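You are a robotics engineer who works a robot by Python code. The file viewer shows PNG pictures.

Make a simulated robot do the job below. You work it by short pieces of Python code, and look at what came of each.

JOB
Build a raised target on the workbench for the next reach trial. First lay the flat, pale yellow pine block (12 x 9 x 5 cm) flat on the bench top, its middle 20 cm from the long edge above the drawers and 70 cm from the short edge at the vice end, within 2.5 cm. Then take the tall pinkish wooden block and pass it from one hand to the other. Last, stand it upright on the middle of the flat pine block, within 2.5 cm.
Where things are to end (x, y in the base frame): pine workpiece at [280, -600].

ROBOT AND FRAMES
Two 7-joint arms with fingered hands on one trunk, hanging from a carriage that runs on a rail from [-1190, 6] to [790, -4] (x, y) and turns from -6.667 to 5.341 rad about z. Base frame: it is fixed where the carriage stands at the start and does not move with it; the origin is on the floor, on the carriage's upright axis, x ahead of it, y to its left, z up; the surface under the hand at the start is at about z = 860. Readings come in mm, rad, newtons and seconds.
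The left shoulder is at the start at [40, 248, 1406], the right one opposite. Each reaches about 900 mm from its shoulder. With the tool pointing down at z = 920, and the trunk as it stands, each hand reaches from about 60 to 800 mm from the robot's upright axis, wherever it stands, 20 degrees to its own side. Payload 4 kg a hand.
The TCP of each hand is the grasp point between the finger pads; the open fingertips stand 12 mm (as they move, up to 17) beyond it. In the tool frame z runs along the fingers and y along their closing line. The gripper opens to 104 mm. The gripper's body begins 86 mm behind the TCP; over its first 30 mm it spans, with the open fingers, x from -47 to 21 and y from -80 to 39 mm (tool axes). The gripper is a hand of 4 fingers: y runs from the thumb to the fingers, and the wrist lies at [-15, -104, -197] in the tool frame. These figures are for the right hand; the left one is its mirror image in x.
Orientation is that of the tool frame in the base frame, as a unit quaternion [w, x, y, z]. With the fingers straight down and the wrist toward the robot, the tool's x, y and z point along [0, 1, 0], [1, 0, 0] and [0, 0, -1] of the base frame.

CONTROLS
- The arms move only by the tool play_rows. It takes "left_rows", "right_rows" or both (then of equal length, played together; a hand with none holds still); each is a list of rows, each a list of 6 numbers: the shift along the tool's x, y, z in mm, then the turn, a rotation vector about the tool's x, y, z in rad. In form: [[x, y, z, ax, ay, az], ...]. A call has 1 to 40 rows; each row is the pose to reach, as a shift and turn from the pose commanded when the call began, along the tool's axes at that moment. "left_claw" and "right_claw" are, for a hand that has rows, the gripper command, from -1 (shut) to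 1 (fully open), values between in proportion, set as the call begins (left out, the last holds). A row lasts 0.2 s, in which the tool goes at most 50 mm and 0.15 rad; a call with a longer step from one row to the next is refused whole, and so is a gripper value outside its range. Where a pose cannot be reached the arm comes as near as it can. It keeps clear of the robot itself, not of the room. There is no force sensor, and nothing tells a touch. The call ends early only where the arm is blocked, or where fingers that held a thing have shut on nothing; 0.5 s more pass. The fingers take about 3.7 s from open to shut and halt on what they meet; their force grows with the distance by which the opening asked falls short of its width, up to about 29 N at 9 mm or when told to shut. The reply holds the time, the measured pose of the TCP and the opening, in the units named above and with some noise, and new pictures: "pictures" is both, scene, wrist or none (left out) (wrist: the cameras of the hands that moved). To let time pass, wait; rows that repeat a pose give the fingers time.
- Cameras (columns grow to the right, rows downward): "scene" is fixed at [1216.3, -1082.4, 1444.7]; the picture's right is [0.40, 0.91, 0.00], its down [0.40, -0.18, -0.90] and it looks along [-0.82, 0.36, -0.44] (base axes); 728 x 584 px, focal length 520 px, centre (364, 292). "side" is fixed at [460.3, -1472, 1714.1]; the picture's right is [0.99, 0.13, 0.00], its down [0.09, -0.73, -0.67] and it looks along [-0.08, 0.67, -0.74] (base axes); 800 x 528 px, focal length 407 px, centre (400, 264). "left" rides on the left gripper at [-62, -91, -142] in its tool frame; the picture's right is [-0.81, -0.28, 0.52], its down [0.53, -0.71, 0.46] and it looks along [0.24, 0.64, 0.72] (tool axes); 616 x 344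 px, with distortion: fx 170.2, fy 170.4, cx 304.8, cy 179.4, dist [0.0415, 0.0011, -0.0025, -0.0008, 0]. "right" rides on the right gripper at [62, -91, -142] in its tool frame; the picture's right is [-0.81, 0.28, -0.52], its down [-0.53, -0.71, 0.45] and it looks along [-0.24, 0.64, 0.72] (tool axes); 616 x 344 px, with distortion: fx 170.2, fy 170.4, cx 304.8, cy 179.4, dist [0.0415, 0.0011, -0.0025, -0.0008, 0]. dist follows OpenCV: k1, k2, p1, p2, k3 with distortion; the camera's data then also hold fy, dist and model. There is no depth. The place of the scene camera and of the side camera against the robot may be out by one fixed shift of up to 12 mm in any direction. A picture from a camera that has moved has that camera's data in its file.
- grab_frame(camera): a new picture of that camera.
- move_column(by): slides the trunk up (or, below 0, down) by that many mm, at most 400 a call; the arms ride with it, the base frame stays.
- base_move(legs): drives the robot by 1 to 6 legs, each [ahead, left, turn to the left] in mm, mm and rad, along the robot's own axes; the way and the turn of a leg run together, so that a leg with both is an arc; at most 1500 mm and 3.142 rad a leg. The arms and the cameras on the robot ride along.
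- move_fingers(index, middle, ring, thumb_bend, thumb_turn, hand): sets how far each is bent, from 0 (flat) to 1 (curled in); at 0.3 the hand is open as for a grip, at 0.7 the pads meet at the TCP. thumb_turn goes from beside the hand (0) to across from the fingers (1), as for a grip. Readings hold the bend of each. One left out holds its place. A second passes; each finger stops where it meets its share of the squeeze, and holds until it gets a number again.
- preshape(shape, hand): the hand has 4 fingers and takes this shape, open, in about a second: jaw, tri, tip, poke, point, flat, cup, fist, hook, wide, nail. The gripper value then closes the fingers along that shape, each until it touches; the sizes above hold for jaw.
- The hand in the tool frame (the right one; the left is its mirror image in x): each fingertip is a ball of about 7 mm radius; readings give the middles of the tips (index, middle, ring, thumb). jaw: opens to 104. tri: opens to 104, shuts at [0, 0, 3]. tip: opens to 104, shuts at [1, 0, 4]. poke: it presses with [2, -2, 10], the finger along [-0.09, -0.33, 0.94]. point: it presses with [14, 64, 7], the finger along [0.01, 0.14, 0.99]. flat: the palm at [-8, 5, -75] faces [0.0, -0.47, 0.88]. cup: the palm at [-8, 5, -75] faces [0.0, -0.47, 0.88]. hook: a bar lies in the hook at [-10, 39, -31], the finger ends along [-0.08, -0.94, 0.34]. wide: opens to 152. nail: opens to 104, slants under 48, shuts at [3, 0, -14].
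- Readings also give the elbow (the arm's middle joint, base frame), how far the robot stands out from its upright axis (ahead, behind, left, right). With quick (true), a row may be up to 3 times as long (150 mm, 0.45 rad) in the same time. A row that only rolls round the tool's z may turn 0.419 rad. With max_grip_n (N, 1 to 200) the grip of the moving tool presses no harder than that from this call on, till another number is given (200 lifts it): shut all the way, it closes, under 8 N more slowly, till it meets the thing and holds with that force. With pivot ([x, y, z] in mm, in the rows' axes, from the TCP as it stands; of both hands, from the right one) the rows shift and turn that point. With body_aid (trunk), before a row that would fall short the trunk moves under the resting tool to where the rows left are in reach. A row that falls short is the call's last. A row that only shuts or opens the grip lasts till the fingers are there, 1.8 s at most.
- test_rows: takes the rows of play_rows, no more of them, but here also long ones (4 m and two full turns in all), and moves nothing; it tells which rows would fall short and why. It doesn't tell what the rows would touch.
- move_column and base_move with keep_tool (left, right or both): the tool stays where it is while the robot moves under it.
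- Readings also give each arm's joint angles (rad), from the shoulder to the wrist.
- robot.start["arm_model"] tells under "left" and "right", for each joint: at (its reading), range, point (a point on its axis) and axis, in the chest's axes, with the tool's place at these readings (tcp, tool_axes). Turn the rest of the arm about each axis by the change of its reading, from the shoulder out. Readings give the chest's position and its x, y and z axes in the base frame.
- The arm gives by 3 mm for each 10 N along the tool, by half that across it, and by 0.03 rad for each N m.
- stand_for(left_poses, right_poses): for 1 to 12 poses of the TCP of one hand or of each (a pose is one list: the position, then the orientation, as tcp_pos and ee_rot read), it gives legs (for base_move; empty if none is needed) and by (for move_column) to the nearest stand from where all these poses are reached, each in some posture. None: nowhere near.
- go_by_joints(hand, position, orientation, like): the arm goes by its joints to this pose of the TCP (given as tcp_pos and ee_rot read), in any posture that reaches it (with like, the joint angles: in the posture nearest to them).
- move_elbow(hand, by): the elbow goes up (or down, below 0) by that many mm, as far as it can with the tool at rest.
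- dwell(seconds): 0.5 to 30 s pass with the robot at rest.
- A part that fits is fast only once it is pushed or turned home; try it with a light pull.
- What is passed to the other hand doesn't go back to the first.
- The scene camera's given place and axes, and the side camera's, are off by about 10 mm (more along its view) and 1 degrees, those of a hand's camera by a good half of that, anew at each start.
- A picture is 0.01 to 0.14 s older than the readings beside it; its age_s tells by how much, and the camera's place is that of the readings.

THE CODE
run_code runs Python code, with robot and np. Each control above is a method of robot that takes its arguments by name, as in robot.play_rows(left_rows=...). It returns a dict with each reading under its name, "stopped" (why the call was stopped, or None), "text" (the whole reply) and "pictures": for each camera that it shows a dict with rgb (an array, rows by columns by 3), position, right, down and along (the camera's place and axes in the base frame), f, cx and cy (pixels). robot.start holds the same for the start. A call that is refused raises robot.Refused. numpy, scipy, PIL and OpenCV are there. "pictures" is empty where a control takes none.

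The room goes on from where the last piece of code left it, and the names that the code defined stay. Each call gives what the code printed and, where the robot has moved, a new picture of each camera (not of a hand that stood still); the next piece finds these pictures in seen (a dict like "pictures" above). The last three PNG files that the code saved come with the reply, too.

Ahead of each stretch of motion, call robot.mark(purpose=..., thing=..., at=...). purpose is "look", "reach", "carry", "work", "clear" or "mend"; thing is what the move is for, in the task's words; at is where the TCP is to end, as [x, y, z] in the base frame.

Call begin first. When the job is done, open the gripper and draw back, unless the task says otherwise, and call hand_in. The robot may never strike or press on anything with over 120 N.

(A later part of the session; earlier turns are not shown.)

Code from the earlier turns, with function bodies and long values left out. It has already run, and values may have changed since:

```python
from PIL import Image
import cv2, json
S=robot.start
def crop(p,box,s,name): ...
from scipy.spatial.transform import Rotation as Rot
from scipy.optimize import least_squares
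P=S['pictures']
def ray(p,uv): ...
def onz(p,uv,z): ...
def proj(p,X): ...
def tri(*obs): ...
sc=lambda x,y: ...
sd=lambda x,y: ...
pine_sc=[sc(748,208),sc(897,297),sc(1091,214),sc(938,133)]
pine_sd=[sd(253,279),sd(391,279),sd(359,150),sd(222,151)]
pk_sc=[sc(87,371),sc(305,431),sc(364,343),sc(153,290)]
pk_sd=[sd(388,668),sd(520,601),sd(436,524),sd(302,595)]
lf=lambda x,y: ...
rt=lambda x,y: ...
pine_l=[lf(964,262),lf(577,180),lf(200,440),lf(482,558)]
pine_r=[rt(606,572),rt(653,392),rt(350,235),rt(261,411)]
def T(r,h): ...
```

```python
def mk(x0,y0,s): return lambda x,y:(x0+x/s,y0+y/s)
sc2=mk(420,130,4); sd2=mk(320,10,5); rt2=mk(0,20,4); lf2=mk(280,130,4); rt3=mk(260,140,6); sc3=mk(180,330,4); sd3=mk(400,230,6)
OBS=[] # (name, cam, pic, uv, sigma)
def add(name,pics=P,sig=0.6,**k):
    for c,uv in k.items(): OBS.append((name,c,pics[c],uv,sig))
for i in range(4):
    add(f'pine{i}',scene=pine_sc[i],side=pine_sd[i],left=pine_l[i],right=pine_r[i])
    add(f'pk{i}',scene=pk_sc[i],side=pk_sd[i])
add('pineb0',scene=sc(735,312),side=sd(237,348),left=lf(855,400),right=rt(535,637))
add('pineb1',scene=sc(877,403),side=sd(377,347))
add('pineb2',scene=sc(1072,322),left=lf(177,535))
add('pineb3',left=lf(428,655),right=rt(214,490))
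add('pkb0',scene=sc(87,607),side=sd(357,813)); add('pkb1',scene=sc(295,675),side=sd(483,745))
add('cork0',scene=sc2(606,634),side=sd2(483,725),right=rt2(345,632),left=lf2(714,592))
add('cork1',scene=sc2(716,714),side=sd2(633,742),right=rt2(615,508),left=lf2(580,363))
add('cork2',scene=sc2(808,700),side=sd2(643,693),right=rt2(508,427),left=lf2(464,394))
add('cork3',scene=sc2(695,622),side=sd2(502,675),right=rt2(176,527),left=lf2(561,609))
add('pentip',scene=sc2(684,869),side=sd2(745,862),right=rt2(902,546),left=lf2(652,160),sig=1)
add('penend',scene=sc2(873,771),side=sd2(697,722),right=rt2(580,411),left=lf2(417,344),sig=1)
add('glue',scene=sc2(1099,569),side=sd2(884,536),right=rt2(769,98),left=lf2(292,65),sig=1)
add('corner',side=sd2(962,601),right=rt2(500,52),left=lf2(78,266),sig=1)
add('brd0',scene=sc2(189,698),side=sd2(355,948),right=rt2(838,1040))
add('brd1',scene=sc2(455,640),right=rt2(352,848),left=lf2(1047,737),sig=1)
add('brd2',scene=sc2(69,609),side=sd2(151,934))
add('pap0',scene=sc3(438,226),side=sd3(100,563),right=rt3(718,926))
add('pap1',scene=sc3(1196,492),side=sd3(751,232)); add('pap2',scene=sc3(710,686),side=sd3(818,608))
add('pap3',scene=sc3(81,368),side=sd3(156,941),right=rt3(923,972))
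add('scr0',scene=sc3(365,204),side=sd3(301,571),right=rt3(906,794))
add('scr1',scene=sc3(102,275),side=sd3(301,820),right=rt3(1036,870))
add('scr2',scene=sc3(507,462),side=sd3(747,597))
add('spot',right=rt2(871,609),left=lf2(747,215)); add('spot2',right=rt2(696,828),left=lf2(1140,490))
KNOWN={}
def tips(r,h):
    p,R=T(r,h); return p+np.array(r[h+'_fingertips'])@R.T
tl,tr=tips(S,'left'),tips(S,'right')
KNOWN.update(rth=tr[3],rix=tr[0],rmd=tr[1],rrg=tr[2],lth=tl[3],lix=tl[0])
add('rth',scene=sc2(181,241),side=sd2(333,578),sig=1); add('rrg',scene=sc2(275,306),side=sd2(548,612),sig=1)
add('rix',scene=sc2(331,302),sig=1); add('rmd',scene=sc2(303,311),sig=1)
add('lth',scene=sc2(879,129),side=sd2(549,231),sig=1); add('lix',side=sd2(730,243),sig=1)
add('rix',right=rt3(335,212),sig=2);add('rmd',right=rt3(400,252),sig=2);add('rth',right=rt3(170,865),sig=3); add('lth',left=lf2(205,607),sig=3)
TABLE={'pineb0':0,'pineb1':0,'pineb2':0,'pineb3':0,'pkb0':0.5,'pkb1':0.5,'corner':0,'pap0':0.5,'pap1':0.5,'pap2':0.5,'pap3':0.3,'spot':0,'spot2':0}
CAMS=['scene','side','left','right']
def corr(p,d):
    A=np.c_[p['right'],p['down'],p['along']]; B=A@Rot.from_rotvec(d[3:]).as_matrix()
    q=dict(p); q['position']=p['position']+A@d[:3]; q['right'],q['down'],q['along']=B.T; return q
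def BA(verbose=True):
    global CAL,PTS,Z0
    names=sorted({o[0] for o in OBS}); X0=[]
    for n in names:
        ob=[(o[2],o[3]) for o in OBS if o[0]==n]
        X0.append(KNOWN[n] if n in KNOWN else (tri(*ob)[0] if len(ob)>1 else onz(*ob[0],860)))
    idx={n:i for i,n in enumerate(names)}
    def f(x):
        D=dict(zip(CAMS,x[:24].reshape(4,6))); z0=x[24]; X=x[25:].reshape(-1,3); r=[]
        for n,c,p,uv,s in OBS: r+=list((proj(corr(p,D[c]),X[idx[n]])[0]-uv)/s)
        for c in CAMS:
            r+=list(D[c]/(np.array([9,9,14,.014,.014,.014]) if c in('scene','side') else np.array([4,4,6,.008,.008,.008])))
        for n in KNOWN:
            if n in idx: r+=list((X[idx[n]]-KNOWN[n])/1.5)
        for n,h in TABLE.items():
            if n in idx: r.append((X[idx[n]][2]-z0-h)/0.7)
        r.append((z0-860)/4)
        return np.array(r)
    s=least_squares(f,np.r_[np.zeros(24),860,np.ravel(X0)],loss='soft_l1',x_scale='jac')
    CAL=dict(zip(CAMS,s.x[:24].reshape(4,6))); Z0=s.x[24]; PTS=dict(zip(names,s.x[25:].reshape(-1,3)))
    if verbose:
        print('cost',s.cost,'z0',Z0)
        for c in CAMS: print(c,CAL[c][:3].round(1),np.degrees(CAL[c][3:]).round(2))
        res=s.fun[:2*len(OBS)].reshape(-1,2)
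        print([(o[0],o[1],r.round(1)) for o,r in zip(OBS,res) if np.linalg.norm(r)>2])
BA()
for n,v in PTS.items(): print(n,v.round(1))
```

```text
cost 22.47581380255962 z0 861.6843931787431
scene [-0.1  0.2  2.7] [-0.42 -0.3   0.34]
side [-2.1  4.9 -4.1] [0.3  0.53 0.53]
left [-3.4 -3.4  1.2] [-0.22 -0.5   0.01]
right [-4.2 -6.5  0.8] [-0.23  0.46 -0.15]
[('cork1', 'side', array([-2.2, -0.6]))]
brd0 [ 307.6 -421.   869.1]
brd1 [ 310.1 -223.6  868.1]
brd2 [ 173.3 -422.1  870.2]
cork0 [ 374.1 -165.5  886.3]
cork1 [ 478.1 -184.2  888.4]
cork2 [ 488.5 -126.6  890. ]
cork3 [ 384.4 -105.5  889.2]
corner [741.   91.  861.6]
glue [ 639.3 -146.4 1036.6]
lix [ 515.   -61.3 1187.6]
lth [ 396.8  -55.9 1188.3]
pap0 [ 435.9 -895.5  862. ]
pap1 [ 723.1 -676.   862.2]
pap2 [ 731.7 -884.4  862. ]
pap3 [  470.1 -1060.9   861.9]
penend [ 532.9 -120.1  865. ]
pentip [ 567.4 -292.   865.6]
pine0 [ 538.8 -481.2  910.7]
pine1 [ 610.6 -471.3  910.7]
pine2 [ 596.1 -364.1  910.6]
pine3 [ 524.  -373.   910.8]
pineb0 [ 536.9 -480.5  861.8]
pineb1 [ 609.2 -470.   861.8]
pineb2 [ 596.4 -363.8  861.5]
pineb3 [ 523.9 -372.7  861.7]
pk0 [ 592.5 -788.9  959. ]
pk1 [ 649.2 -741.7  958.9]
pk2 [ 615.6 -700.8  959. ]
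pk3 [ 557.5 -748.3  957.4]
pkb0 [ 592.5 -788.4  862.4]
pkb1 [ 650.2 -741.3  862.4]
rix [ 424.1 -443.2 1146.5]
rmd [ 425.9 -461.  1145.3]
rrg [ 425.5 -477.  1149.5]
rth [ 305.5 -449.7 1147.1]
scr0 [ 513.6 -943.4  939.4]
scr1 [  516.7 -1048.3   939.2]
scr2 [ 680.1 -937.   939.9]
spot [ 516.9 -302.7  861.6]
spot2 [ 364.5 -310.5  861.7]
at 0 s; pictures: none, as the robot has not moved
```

```python
C=lambda pics,c: corr(pics[c],CAL[c])
for uv in [(190,527),(290,278),(335,168)]: print('near edge',onz(C(P,'side'),uv,Z0).round())
for uv in [(0,351),(300,296),(480,262)]: print('near edge',onz(C(P,'scene'),uv,Z0).round())
print('end',onz(C(P,'side'),sd2(400,567),Z0).round(),onz(C(P,'scene'),sd2(800,556),Z0).round())
def rect(p,o,ex,ey,xr,yr,s=4,grid=20):
    xs=np.arange(xr[0],xr[1],1/s); ys=np.arange(yr[0],yr[1],1/s); X,Y=np.meshgrid(xs,ys)
    W=np.array(o)+X.reshape(-1,1)*np.array(ex)+Y.reshape(-1,1)*np.array(ey)
    uv=(proj(p,W)-0.5).astype(np.float32).reshape(*X.shape,2)
    im=cv2.remap(p['rgb'],uv[...,0],uv[...,1],cv2.INTER_CUBIC)
    im=(255*(im/255.)**0.7).astype(np.uint8); ov=im.copy()
    for g in range(int(np.ceil(xr[0]/grid))*grid,xr[1],grid):
        x=int((g-xr[0])*s); cv2.line(ov,(x,0),(x,im.shape[0]),(255,255,0),1); cv2.putText(im,str(g),(x+2,12),0,0.4,(255,255,255))
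    for g in range(int(np.ceil(yr[0]/grid))*grid,yr[1],grid):
        y=int((g-yr[0])*s); cv2.line(ov,(0,y),(im.shape[1],y),(255,255,0),1); cv2.putText(im,str(g),(2,y-2),0,0.4,(255,255,255))
    return (0.7*im+0.3*ov).astype(np.uint8)
p,R=T(S,'right'); a=rect(C(P,'side'),p,R[:,1],R[:,2],(-160,100),(-240,40),2.5)
p,R=T(S,'left'); b=rect(C(P,'side'),p,R[:,1],R[:,2],(-160,100),(-240,40),2.5)
Image.fromarray(np.hstack([a,b])).save('a.png')
AM=S['arm_model']
def fk(h,q):
    m=AM[h]; Rm=np.eye(3); t=np.zeros(3); pts=[];ax=[]
    for i in range(7):
        a=np.array(m['axis'][i]);a=a/np.linalg.norm(a); p=np.array(m['point'][i])
        pts.append(Rm@p+t); ax.append(Rm@a)
        Ri=Rot.from_rotvec(a*(q[i]-m['at'][i])).as_matrix()
        t=t+Rm@(p-Ri@p); Rm=Rm@Ri
    return Rm@np.array(m['tcp'])+t, Rm@np.array(m['tool_axes']).T, np.array(pts), np.array(ax)
def Rz(d): return Rot.from_euler('z',d,degrees=True).as_matrix()
def ori(yaw,tilt=0,pitch=0):
    # yaw: direction of thumb->fingers; tilt>0: fingers point toward tool +x (wrist to the right); pitch about tool x
    return Rz(yaw)@np.array([[0,1,0],[1,0,0],[0,0,-1.]])@Rot.from_euler('y',tilt,degrees=True).as_matrix()@Rot.from_euler('x',pitch,degrees=True).as_matrix()
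def ik(h,p,R,stand,q0=None):
    x,hd,z=stand; B=Rz(hd); pc=B.T@(np.array(p)-[x,0,z]); Rc=B.T@R
    lo,hi=np.array(AM[h]['range']).T; q0=np.array(AM[h]['at'] if q0 is None else q0); q0=np.clip(q0,lo+1e-3,hi-1e-3)
    def f(q):
        t,M,_,_=fk(h,q); return np.r_[t-pc,200*Rot.from_matrix(M@Rc.T).as_rotvec(),1.5*((2*q-lo-hi)/(hi-lo))**3,0.3*(q-q0)]
    s=least_squares(f,q0,bounds=(lo,hi),max_nfev=60)
    pts=fk(h,s.x)[2]@B.T+[x,0,z]
    return s.x,np.linalg.norm(s.fun[:6]),pts
def show(n,h,p,R,stand,q0=None):
    q,e,pts=ik(h,p,R,stand,q0); print(n,h,q.round(2),'err',round(e,1),'elbow',pts[3].round(),'wrist',pts[5].round()); return q
show('pine','right',[567,-422,890],ori(7.5),(0,0,1406))
for y in(7.5,0,-30): show('tgt','right',[280,-600,890],ori(y),(0,0,1406))
for st in [(400,-90,1406),(400,-90,1306),(330,-80,1306)]:
    print(st)
    for a in(0,-30,-60): show(f'pink {a}','left',[604,-745,938],ori(-50.4,a),st)
    for y in (-90,-70): show(f'place {y}','right',[280,-600,960],ori(y,60),st)
```

```text
near edge [   71. -1374.   862.]
near edge [  76. -784.  862.]
near edge [  83. -252.  862.]
near edge [   70. -1410.   862.]
near edge [  85. -765.  862.]
near edge [  91. -231.  862.]
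end [281.  96. 862.] [-2169.  1353.   862.]
pine right [ 0.17  0.54 -0.07  1.34  0.69 -0.88 -0.25] err 0.0 elbow [ 118. -413. 1136.] wrist [ 465. -450. 1087.]
tgt right [-0.44  0.34  0.82  1.6   1.08 -1.14 -1.01] err 0.0 elbow [ -68. -379. 1128.] wrist [ 178. -628. 1087.]
tgt right [-0.44  0.3   0.83  1.65  1.   -1.09 -0.87] err 0.0 elbow [ -72. -366. 1123.] wrist [ 176. -615. 1087.]
tgt right [-0.48  0.2   0.76  1.8   0.57 -0.92 -0.17] err 0.0 elbow [ -87. -334. 1118.] wrist [ 182. -561. 1087.]
(400, -90, 1406)
pink 0 left [ 1.09 -0.05 -1.    0.23  0.24 -0.92  1.27] err 0.5 elbow [ 607. -334. 1272.] wrist [ 549. -654. 1135.]
pink -30 left [ 0.69  0.27 -0.67  0.93  0.13 -0.72  1.44] err 0.0 elbow [ 717. -262. 1177.] wrist [ 623. -593. 1101.]
pink -60 left [ 0.52  0.25 -0.44  0.87  0.43 -0.14  1.25] err 0.0 elbow [ 716. -222. 1144.] wrist [ 675. -551. 1024.]
place -90 right [ 0.26  0.27 -0.21  1.26  1.39 -0.78 -0.04] err 0.0 elbow [  72. -150. 1110.] wrist [ 102. -496. 1046.]
place -70 right [ 0.52  0.23 -0.2   0.87  1.51 -1.15 -0.38] err 0.0 elbow [  85. -225. 1146.] wrist [  77. -563. 1046.]
(400, -90, 1306)
pink 0 left [ 1.07  0.2  -0.99  0.81  0.29 -1.3   1.26] err 0.0 elbow [ 687. -332. 1166.] wrist [ 549. -655. 1135.]
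pink -30 left [ 0.69  0.33 -0.57  1.21  0.18 -0.99  1.35] err 0.0 elbow [ 737. -260. 1082.] wrist [ 623. -593. 1101.]
pink -60 left [ 0.46  0.31 -0.35  1.25  0.31 -0.45  1.35] err 0.0 elbow [ 737. -204. 1039.] wrist [ 675. -551. 1024.]
place -90 right [ 0.26  0.36 -0.22  1.55  1.24 -0.85  0.32] err 0.0 elbow [  43. -149. 1019.] wrist [ 102. -496. 1046.]
place -70 right [ 0.49  0.34 -0.26  1.22  1.51 -1.17 -0.06] err 0.0 elbow [  50. -211. 1048.] wrist [  77. -563. 1046.]
(330, -80, 1306)
pink 0 left [ 1.26 -0.13 -1.05  0.2   0.41 -0.97  1.05] err 1.9 elbow [ 568. -311. 1223.] wrist [ 549. -652. 1135.]
pink -30 left [ 0.9   0.25 -0.78  0.92  0.39 -0.82  1.24] err 0.0 elbow [ 685. -247. 1125.] wrist [ 623. -593. 1101.]
pink -60 left [ 0.71  0.3  -0.63  0.95  0.74 -0.32  1.08] err 0.0 elbow [ 698. -204. 1083.] wrist [ 675. -551. 1024.]
place -90 right [ 0.13  0.52 -0.26  1.72  1.12 -0.65  0.59] err 0.0 elbow [ -46. -176. 1026.] wrist [ 102. -496. 1046.]
place -70 right [ 0.3   0.39 -0.15  1.45  1.43 -1.06  0.09] err 0.0 elbow [  -5. -220. 1027.] wrist [  77. -563. 1046.]
at 0 s; pictures: a.png
```

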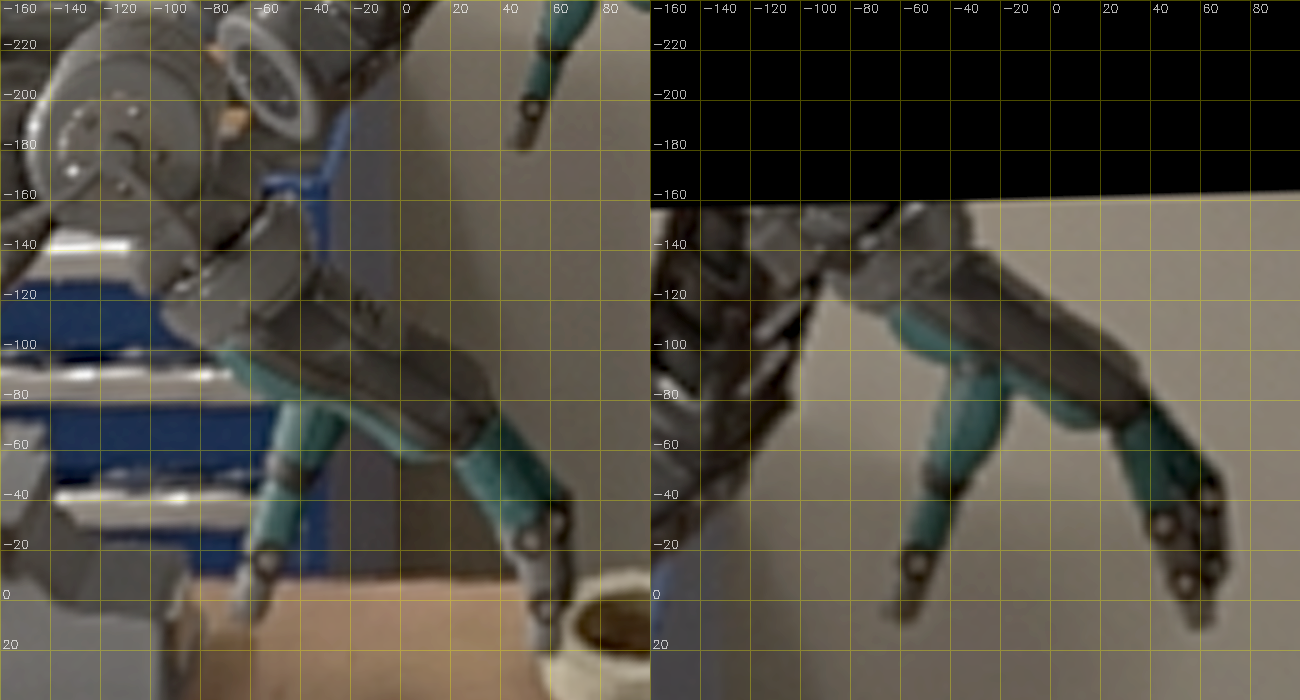

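```python
from scipy.special import comb
CMD={h:(np.array(AM[h]['tcp'])+S['chest position'],np.array(AM[h]['tool_axes']).T) for h in('left','right')}
print(CMD['right'][0])
def bez(ctrl,R0,R1,step=42,astep=0.12,rot=(0,1),nmin=2):
    ctrl=np.array(ctrl,float); k=len(ctrl)-1; t=np.linspace(0,1,400)
    B=sum(comb(k,i)*(t**i*(1-t)**(k-i))[:,None]*ctrl[i] for i in range(k+1))
    L=np.r_[0,np.cumsum(np.linalg.norm(np.diff(B,axis=0),axis=1))]+t*1e-6; L/=L[-1]
    rv=Rot.from_matrix(R0.T@R1).as_rotvec()
    for n in range(nmin,41):
        u=np.arange(n+1)/n; s=0.25*u+0.75*(3*u*u-2*u**3)
        ps=np.c_[[np.interp(s,L,B[:,j]) for j in range(3)]].T
        a=np.clip((s-rot[0])/(rot[1]-rot[0]),0,1)
        if np.linalg.norm(np.diff(ps,axis=0),axis=1).max()<=step and np.diff(a).max()*np.linalg.norm(rv)<=astep: break
    return [(ps[i],R0@Rot.from_rotvec(rv*a[i]).as_matrix()) for i in range(1,n+1)]
def path(h,ctrl,R1=None,**k):
    p0,R0=CMD[h]; return bez([p0]+list(ctrl),R0,R0 if R1 is None else R1,**k)
def rows(h,poses):
    p0,R0=CMD[h]; return [[float(v) for v in np.r_[R0.T@(p-p0),Rot.from_matrix(R0.T@R).as_rotvec()]] for p,R in poses]
def rep(r,hs=('left','right')):
    global last; last=r
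    print('stopped:',r['stopped'],'clock',r.get('clock'),'chest',r.get('chest position'),r.get('robot x, y, heading'))
    for h in hs:
        p,R=T(r,h)
        print(h,p,'err',(p-CMD[h][0]).round(1),np.degrees(Rot.from_matrix(R@CMD[h][1].T).as_rotvec()).round(1),'grip',r[h+'_grip_width'],r[h+'_bend'],r[h+'_fingertips'],'q',r[h+'_joint angles'],'elbow',r[h+'_elbow'])
def play(left=None,right=None,test=False,**k):
    d={h:v for h,v in(('left',left),('right',right)) if v is not None}; n=max(len(v) for v in d.values())
    d={h:list(v)+[v[-1]]*(n-len(v)) for h,v in d.items()}
    a={h+'_rows':rows(h,v) for h,v in d.items()}
    if test:
        r=robot.test_rows(**a); print(n,'rows:',r['text']); return r
    r=robot.play_rows(**a,**k)
    for h,v in d.items(): CMD[h]=v[-1]
    print([l for l in r['text'].split('\n') if not l.startswith(('left_','right_','chest','clock','trunk travel','robot x','stands out'))])
    rep(r,d); return r
Rp=ori(7.6); gp=np.array([567.2,-422.2,889])+4*Rp[:,0]
pp=path('right',[gp+[-20,0,230],gp+[0,0,62]],Rp,rot=(0,0.8))
t=play(right=pp+[(gp,Rp)],test=True)
robot.mark(purpose='reach',thing='flat pine block',at=gp.round().tolist())
r=play(right=pp)
```

```text
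[ 365.9 -449.8 1149.7]
11 rows: every row is in reach
right fingertips at the last pose, as now bent (base frame): [[624.0, -405.0, 886.0], [627.0, -422.0, 885.0], [629.0, -438.0, 889.0], [509.0, -426.0, 887.0]]
["right joints allow a turn about the tool's z of: [2.793, -1.571]"]
stopped: None clock 2.5 chest [-0.4, 0.2, 1406.4] [0.0, 1.7, 0.003]
right [ 568.2 -419.3  951.1] err [ 1.5 -1.1  0.1] [-0.1  0.1 -0.1] grip 104.0 [0.3, 0.3, 0.3, 0.3, 0.97] [[6.3, 57.6, 2.7], [-11.6, 59.1, 3.7], [-27.8, 58.9, -0.2], [0.0, -60.3, 2.8]] q [0.185, 0.723, -0.187, 1.499, 0.766, -0.934, -0.049] elbow [114.5, -459.1, 1166.9]
at 3 s; pictures: scene, right, side
```

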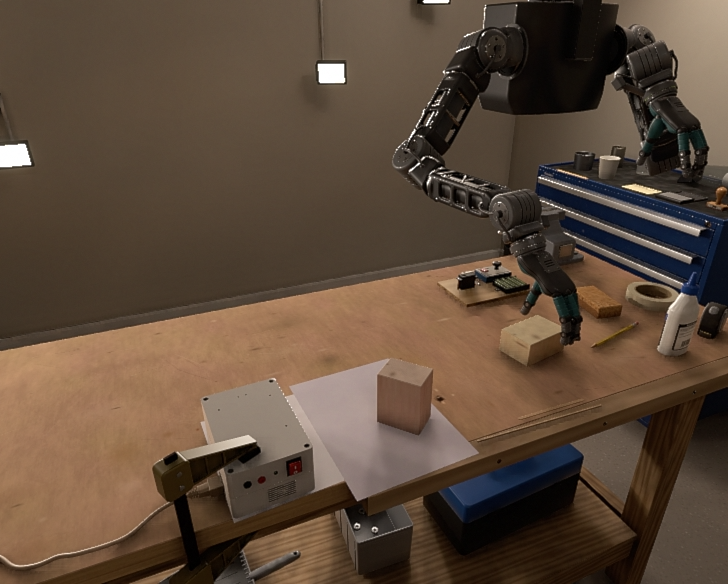

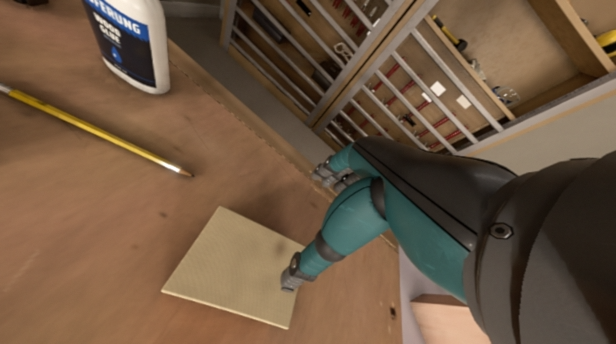

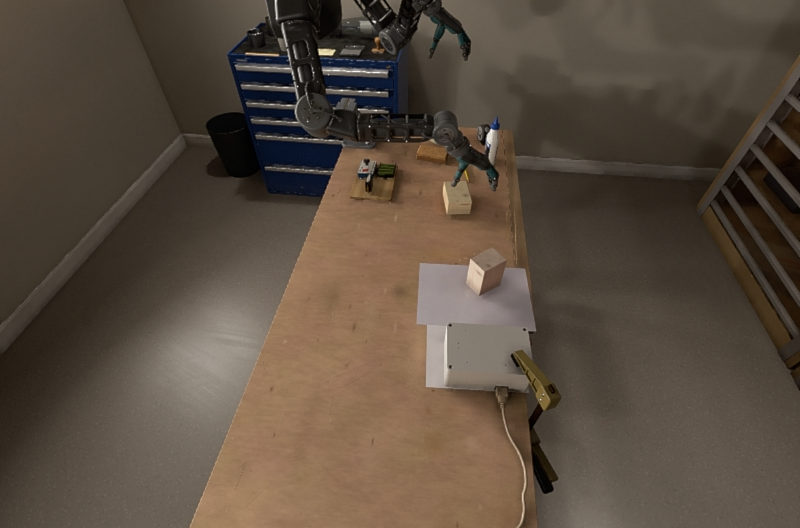

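```python
P1=dict(seen); r1=last
g=robot.grab_frame(camera='left'); P1['left']=g['pictures']['left']
g2=robot.grab_frame(camera='side')['pictures']['side']
print(np.abs(g2['rgb'][175:220,435:480].astype(int)-P1['side']['rgb'][175:220,435:480]).mean())
crop(P1['scene'],(480,280,610,380),7,'t1.png'); crop(P1['side'],(425,140,510,227),8,'t2.png')
def join(fs,out):
    ims=[Image.open(f) for f in fs]; o=Image.new('RGB',(sum(i.width for i in ims),max(i.height for i in ims))); x=0
    for i in ims: o.paste(i,(x,0)); x+=i.width
    o.save(out)
join(['t1.png','t2.png'],'a.png')
crop(P1['right'],(140,150,480,344),4,'b.png')
crop(P1['left'],(440,90,616,210),6,'c.png')
```

```text
14.542551440329218
at 3 s; pictures: a.png, b.png, c.png
```

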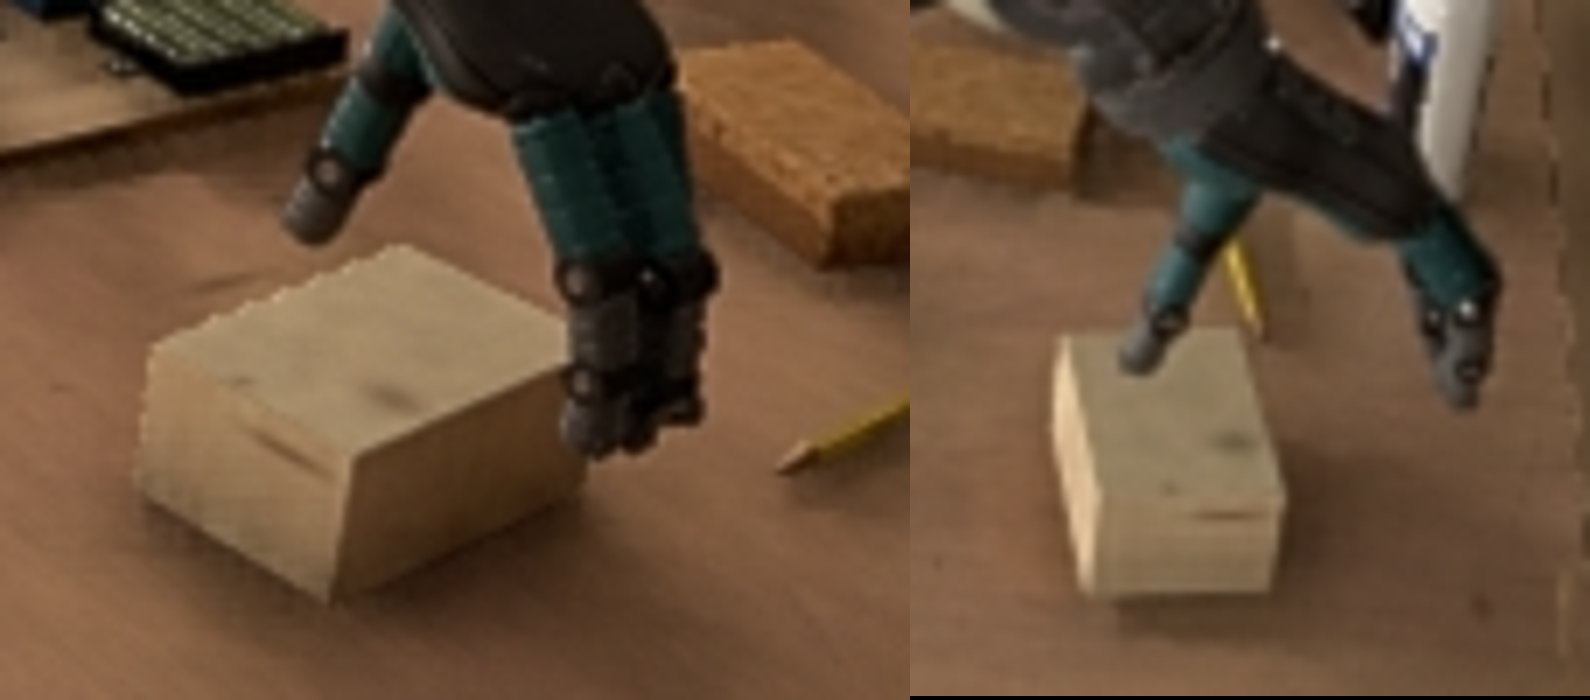

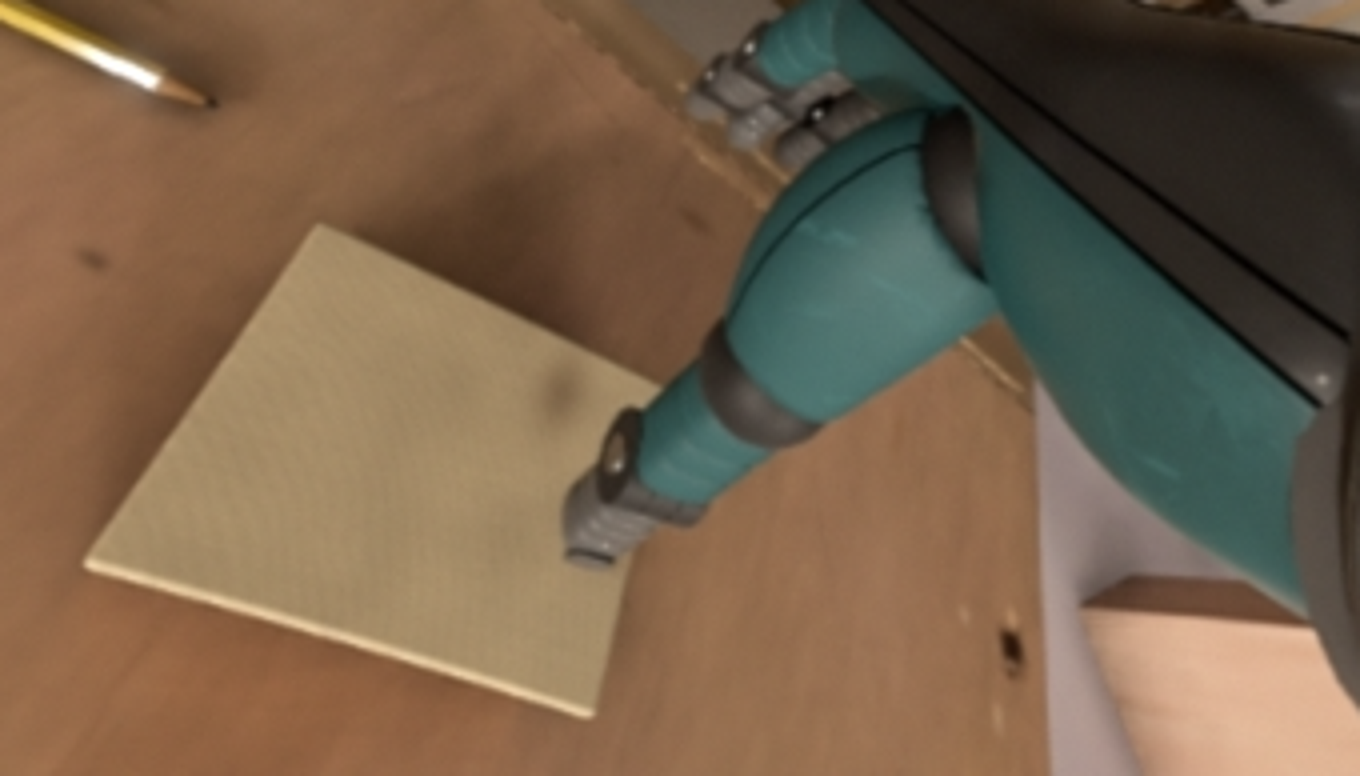

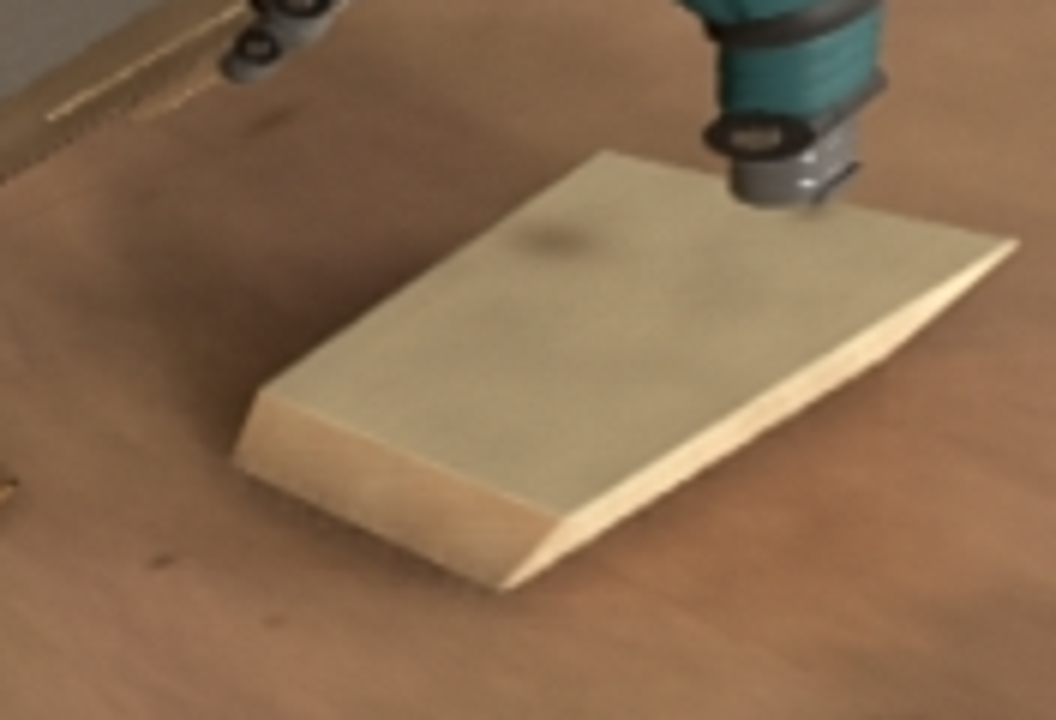

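```python
import time
def grab(cs=CAMS):
    return {c:robot.grab_frame(camera=c)['pictures'][c] for c in cs}
Pa=grab(); time.sleep(0.5); P2=grab()
for a,b in((g2,Pa['side']),(Pa['side'],P2['side'])): print(np.abs(a['rgb'][175:220,425:480].astype(int)-b['rgb'][175:220,425:480]).mean())
crop(P2['scene'],(470,280,600,380),7,'t1.png'); crop(P2['side'],(415,140,505,227),8,'t2.png')
join(['t1.png','t2.png'],'a.png')
crop(P2['right'],(100,150,480,344),4,'b.png')
crop(P2['left'],(440,90,616,210),6,'c.png')
```

```text
0.8224915824915825
0.8094276094276094
at 3 s; pictures: a.png, b.png, c.png
```

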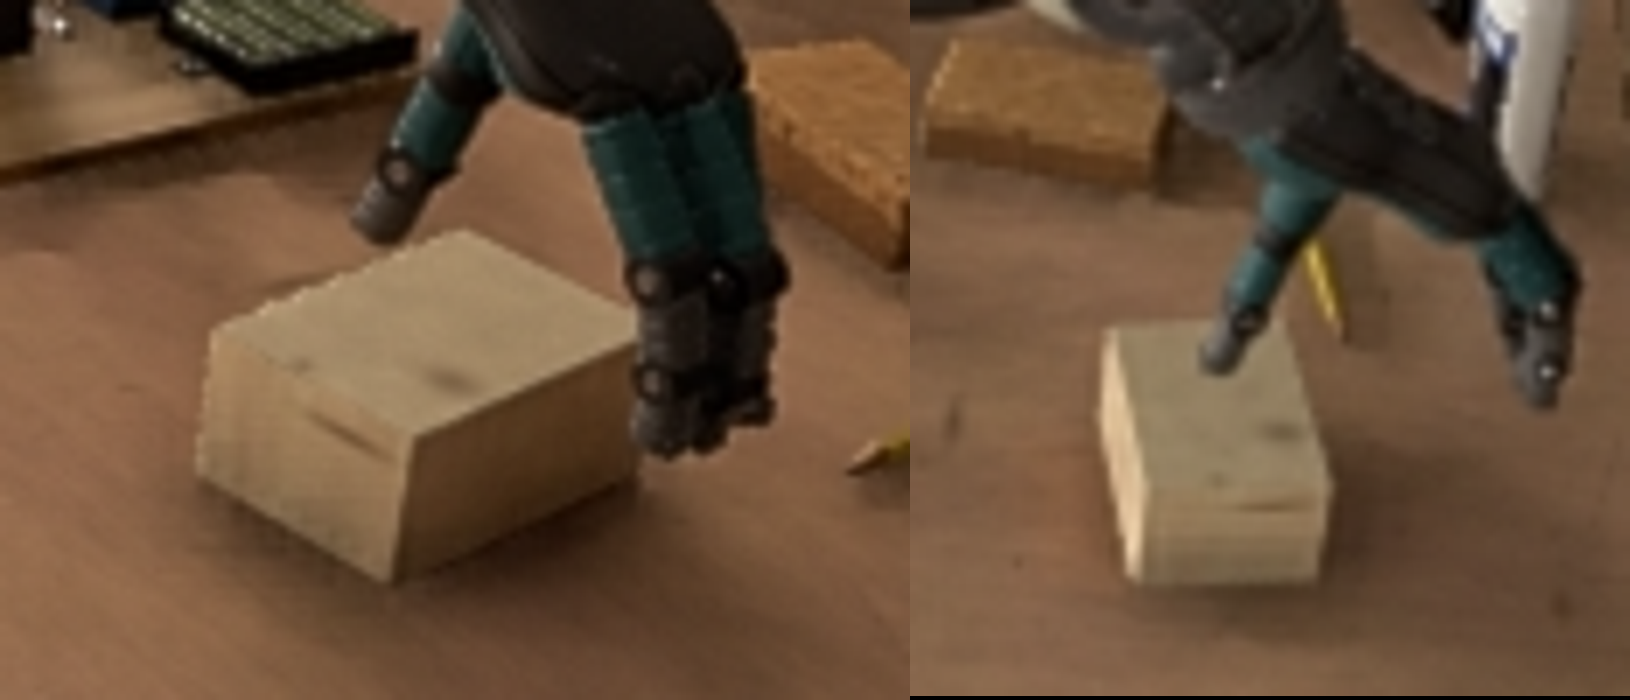

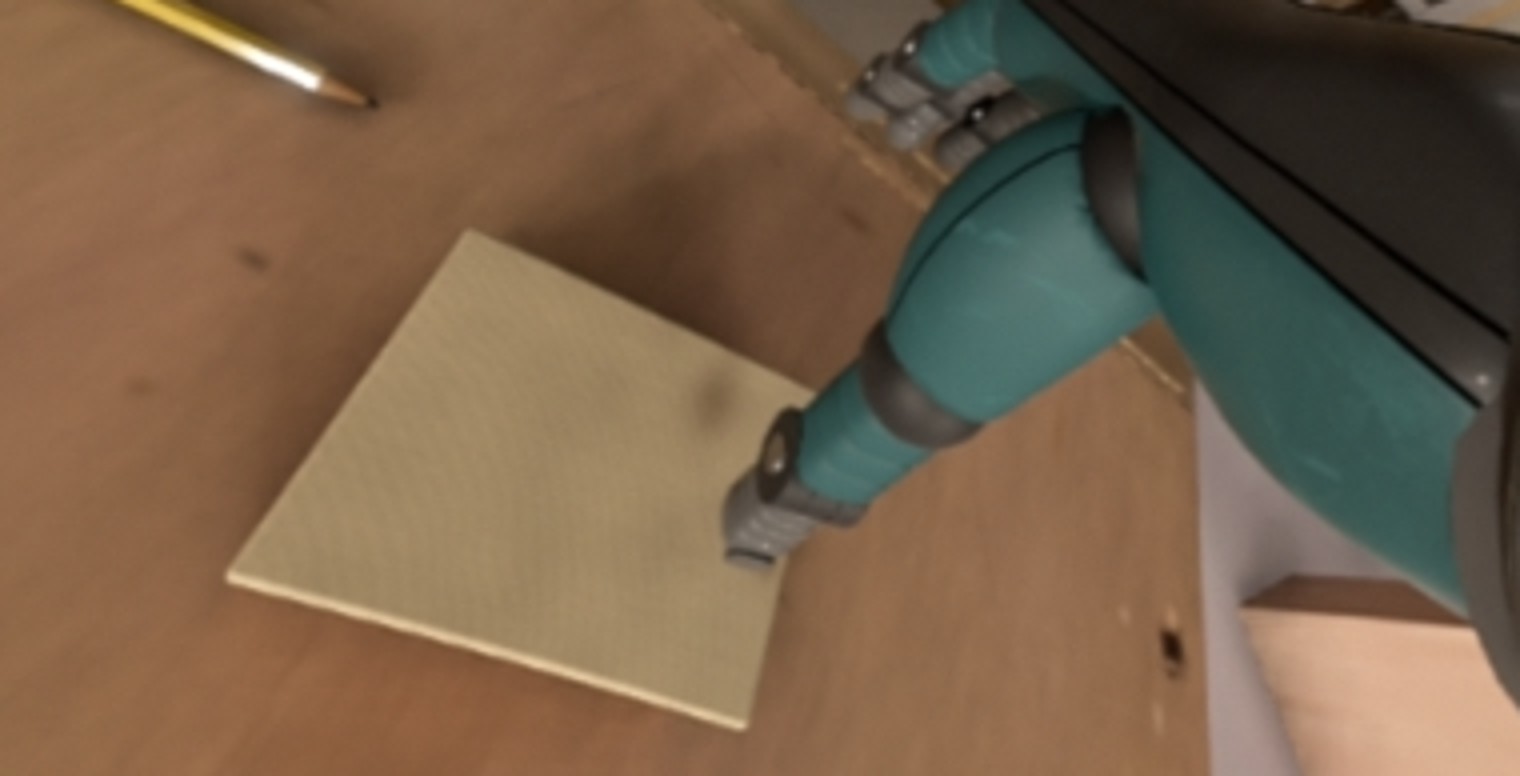

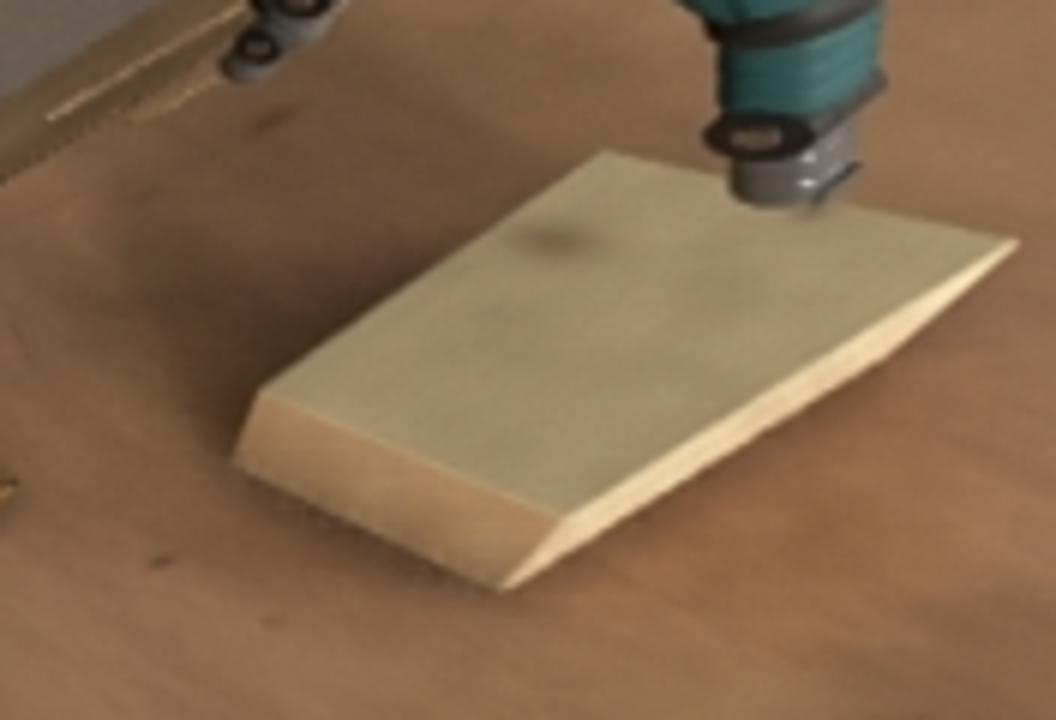

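```python
a=mk(470,280,7); b0=mk(415,140,8); b=lambda x,y:b0(x-910,y); c=mk(100,150,4); d=mk(440,90,6)
add('pn0',P2,scene=a(211,331),side=b(1148,489),right=c(747,722),left=d(1019,240))
add('pn1',P2,scene=a(414,438),side=b(1334,486),left=d(606,149))
add('pn2',P2,side=b(1285,322),right=c(469,228),left=d(260,390))
add('pn3',P2,scene=a(462,227),side=b(1109,327),right=c(226,572),left=d(563,518))
add('pnb0',P2,scene=a(197,470),side=b(1127,582));add('pnb1',P2,scene=a(391,586),side=b(1316,580))
TABLE.update(pnb0=0,pnb1=0,hole=0)
add('spot',P2,right=c(252,259)); add('pentip',P2,right=c(378,104),sig=1.5)
add('hole',P2,right=c(1172,650)); add('hole',P,scene=sc3(1039,274))
add('pk2',P2,right=c(1241,605))
tr=tips(r1,'right'); KNOWN.update(rth2=tr[3],rrg2=tr[2],rix2=tr[0])
add('rth2',P2,scene=a(376,220),side=b(1220,355),sig=1); add('rrg2',P2,scene=a(660,432),side=b(1541,388),sig=1); add('rix2',P2,left=d(247,62),sig=1.5)
BA()
def boxinfo(n):
    X=np.array([PTS[f'{n}{i}'] for i in range(4)]); e1=(X[1]-X[0]+X[2]-X[3])/2; e2=(X[3]-X[0]+X[2]-X[1])/2
    print(n,X.mean(0).round(1),np.linalg.norm(e1).round(1),np.linalg.norm(e2).round(1),np.degrees(np.arctan2(e1[1],e1[0])).round(1),(np.degrees(np.arctan2(e2[1],e2[0]))-90).round(1))
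for n in('pine','pn','pk'): boxinfo(n)
```

```text
cost 96.37205607075774 z0 860.6655584561307
scene [1.  2.8 2.1] [-0.3  -0.37  0.34]
side [-1.4  6.1 -4.4] [0.34 0.47 0.54]
left [-3.4 -2.8  0.5] [-0.29 -0.55  0.02]
right [-3.4 -6.1  0.6] [-0.26  0.31 -0.18]
[('pk2', 'scene', array([31.5, 20.6])), ('pk2', 'side', array([-20.3,  -0.2])), ('cork1', 'side', array([-2.3, -0.6]))]
pine [ 566.9 -422.2  909.9] 72.7 108.8 7.4 7.8
pn [ 510.9 -402.5  909.8] 73.0 109.4 9.9 10.2
pk [ 598.  -731.1  943.5] 91.8 86.6 58.2 33.9
at 3 s; pictures: none, as the robot has not moved
```

```python
OBS[:]=[o for o in OBS if not(o[0]=='pk2' and o[1]=='right')]
BA()
for n in('pn','pk'): boxinfo(n)
X=np.array([PTS[f'pk{i}'] for i in range(4)]); Xb=X.copy(); Xb[:,2]=Z0+.5
print(((proj(C(P2,'right'),np.r_[X,Xb])-(100,150))*4).round())
```

```text
cost 26.232812506843917 z0 860.9643162141608
scene [0.2 1.9 3.5] [-0.34 -0.31  0.31]
side [-1.3  6.1 -2.9] [0.36 0.48 0.54]
left [-3.1 -2.8  0.8] [-0.26 -0.56  0.03]
right [-3.7 -6.   1. ] [-0.23  0.33 -0.15]
[('cork1', 'side', array([-2.3, -0.6]))]
pn [ 510.9 -402.3  910. ] 72.8 109.2 9.9 10.1
pk [ 603.5 -744.6  957.8] 74.4 53.2 39.5 40.1
[[1718.  867.]
 [1552.  591.]
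 [1511.  635.]
 [1688.  963.]
 [1378.  777.]
 [1289.  575.]
 [1235.  607.]
 [1327.  840.]]
at 3 s; pictures: none, as the robot has not moved
```

```python
Rp=ori(10); gp=np.array([510.2,-402.0,889])+4*Rp[:,0]
pp=path('right',[gp+[0,0,66],gp+[0,0,64],gp],Rp,rot=(0,0.6),step=22)
robot.mark(purpose='reach',thing='flat pine block',at=gp.round().tolist())
r=play(right=pp)
def look(h,size=130,s=None,name='a.png',pics=None,p=None):
    pics=pics or grab(); p=CMD[h][0] if p is None else p; out={}
    for i,c in enumerate(('scene','side')):
        cam=C(pics,c); u,v=proj(cam,p)[0]; w=int(size*cam['f']/((p-cam['position'])@cam['along'])); k=int(round(380/w))
        box=(int(u)-w,int(v)-w,int(u)+w,int(v)+w); crop(pics[c],box,k,f't{i}.png'); out[c]=(box[0],box[1],k,2*w*k)
    join(['t0.png','t1.png'],name); import os; os.remove('t0.png'); os.remove('t1.png'); print(out)
    global A_,B_
    A_=mk(*out['scene'][:3]); f=mk(*out['side'][:3]); B_=lambda x,y:f(x-out['scene'][3],y)
    return pics
P3=look('right')
```

```text
["right joints allow a turn about the tool's z of: [3.491, -2.618]"]
stopped: None clock 4.6 chest [2.3, -0.9, 1406.0] [0.1, 1.7, 0.003]
right [ 519.6 -399.3  908.5] err [10.1 -1.2 19.5] [-0.5  2.1 -0.6] grip 104.0 [0.3, 0.3, 0.3, 0.22, 0.96] [[6.3, 57.6, 2.7], [-11.6, 59.1, 3.7], [-27.8, 58.9, -0.2], [1.5, -69.8, -2.1]] q [0.023, 0.728, -0.182, 1.59, 0.73, -0.881, -0.019] elbow [78.5, -459.9, 1162.2]
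{'scene': (469, 272, 6, 756), 'side': (413, 155, 10, 780)}
at 5 s; pictures: scene, right, left, side, a.png
```

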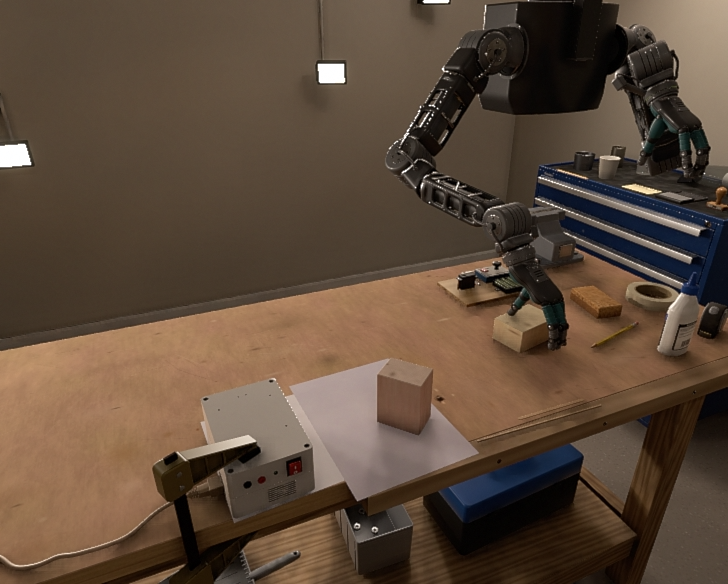

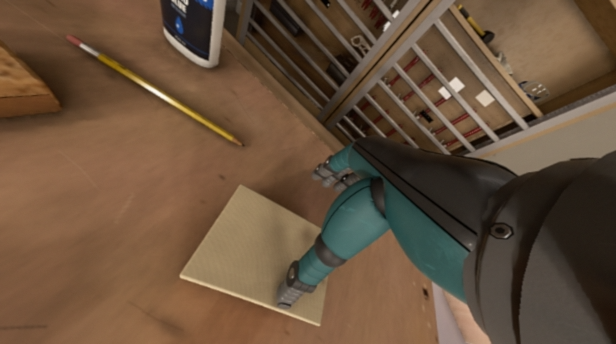

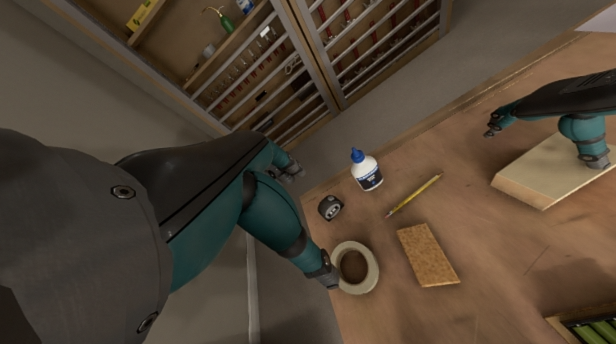

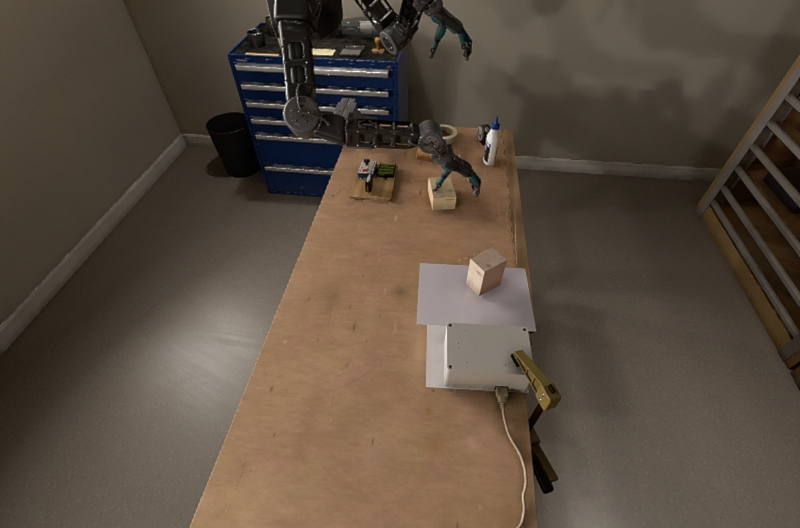

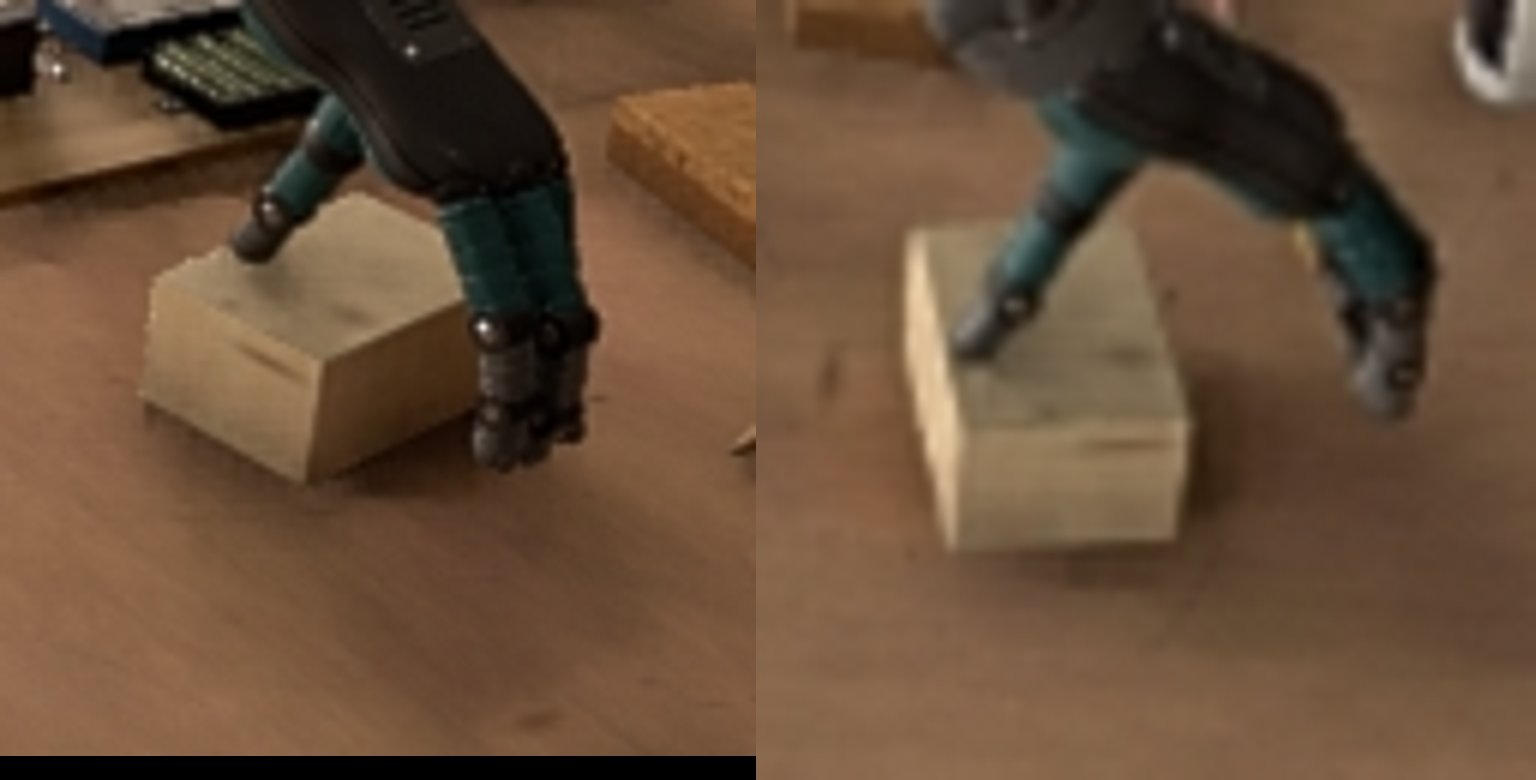

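```python
def quad(pics,obs,z):
    X=[]
    for ob in obs:
        X.append(np.mean([onz(C(pics,c),uv,z) for c,uv in ob.items()],0))
    X=np.array(X); e1=(X[1]-X[0]+X[2]-X[3])/2; e2=(X[3]-X[0]+X[2]-X[1])/2
    yaw=(np.degrees(np.arctan2(e1[1],e1[0]))+np.degrees(np.arctan2(-e2[0],e2[1])))/2
    print(X.mean(0).round(1),np.linalg.norm(e1).round(1),np.linalg.norm(e2).round(1),round(yaw,1)); return X.mean(0),yaw
cen,yaw=quad(P3,[dict(scene=A_(154,279),side=B_(962,428)),dict(scene=A_(324,363),side=B_(1191,420)),dict(side=B_(1135,220),right=(240.5,184.5)),dict(scene=A_(364,194),side=B_(912,230))],910)
Rp=ori(yaw); gp=np.r_[cen[:2],889]+4*Rp[:,0]
p0=CMD['right'][0]
robot.mark(purpose='mend',thing='flat pine block',at=(gp+[0,0,52]).round().tolist())
r=play(right=path('right',[p0+[0,0,55],p0+[0,0,55],gp+[0,0,52]],Rp,rot=(0.5,1),step=22),pictures='both')
Pa=grab(); r=robot.dwell(seconds=1.0); rep(r,['right'])
P4=look('right',p=gp)
for c,sl in(('side',np.s_[175:220,410:470]),('right',np.s_[200:344,130:330])): print(np.abs(Pa[c]['rgb'][sl].astype(int)-P4[c]['rgb'][sl]).mean())
```

```text
[ 474.7 -388.9  910. ] 73.2 108.7 11.4
["right joints allow a turn about the tool's z of: [4.014, -3.142]"]
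stopped: None clock 6.1 chest [0.8, 0.4, 1406.4] [0.0, 1.7, 0.003]
right [ 473.9 -385.3  940.5] err [-0.  -0.3 -0.5] [-0.1  0.1  0.1] grip 98.5 [0.3, 0.3, 0.3, 0.34, 0.97] [[6.3, 57.6, 2.7], [-11.6, 59.1, 3.7], [-27.8, 58.9, -0.2], [-0.7, -59.5, 2.3]] q [-0.183, 0.794, -0.063, 1.826, 0.742, -0.883, 0.033] elbow [28.7, -477.0, 1176.5]
stopped: None clock 7.1 chest [0.8, 0.3, 1406.5] [0.0, 1.7, 0.003]
right [ 473.9 -385.4  940.7] err [-0.  -0.4 -0.3] [-0.2  0.1  0.1] grip 98.3 [0.3, 0.3, 0.3, 0.34, 0.97] [[6.3, 57.6, 2.7], [-11.6, 59.1, 3.7], [-27.8, 58.9, -0.2], [-0.3, -59.5, 1.3]] q [-0.182, 0.794, -0.063, 1.826, 0.742, -0.885, 0.033] elbow [26.3, -478.1, 1177.0]
{'scene': (465, 264, 6, 732), 'side': (402, 152, 10, 780)}
1.0060493827160495
3.9009953703703704
at 7 s; pictures: scene, right, left, side, a.png
```

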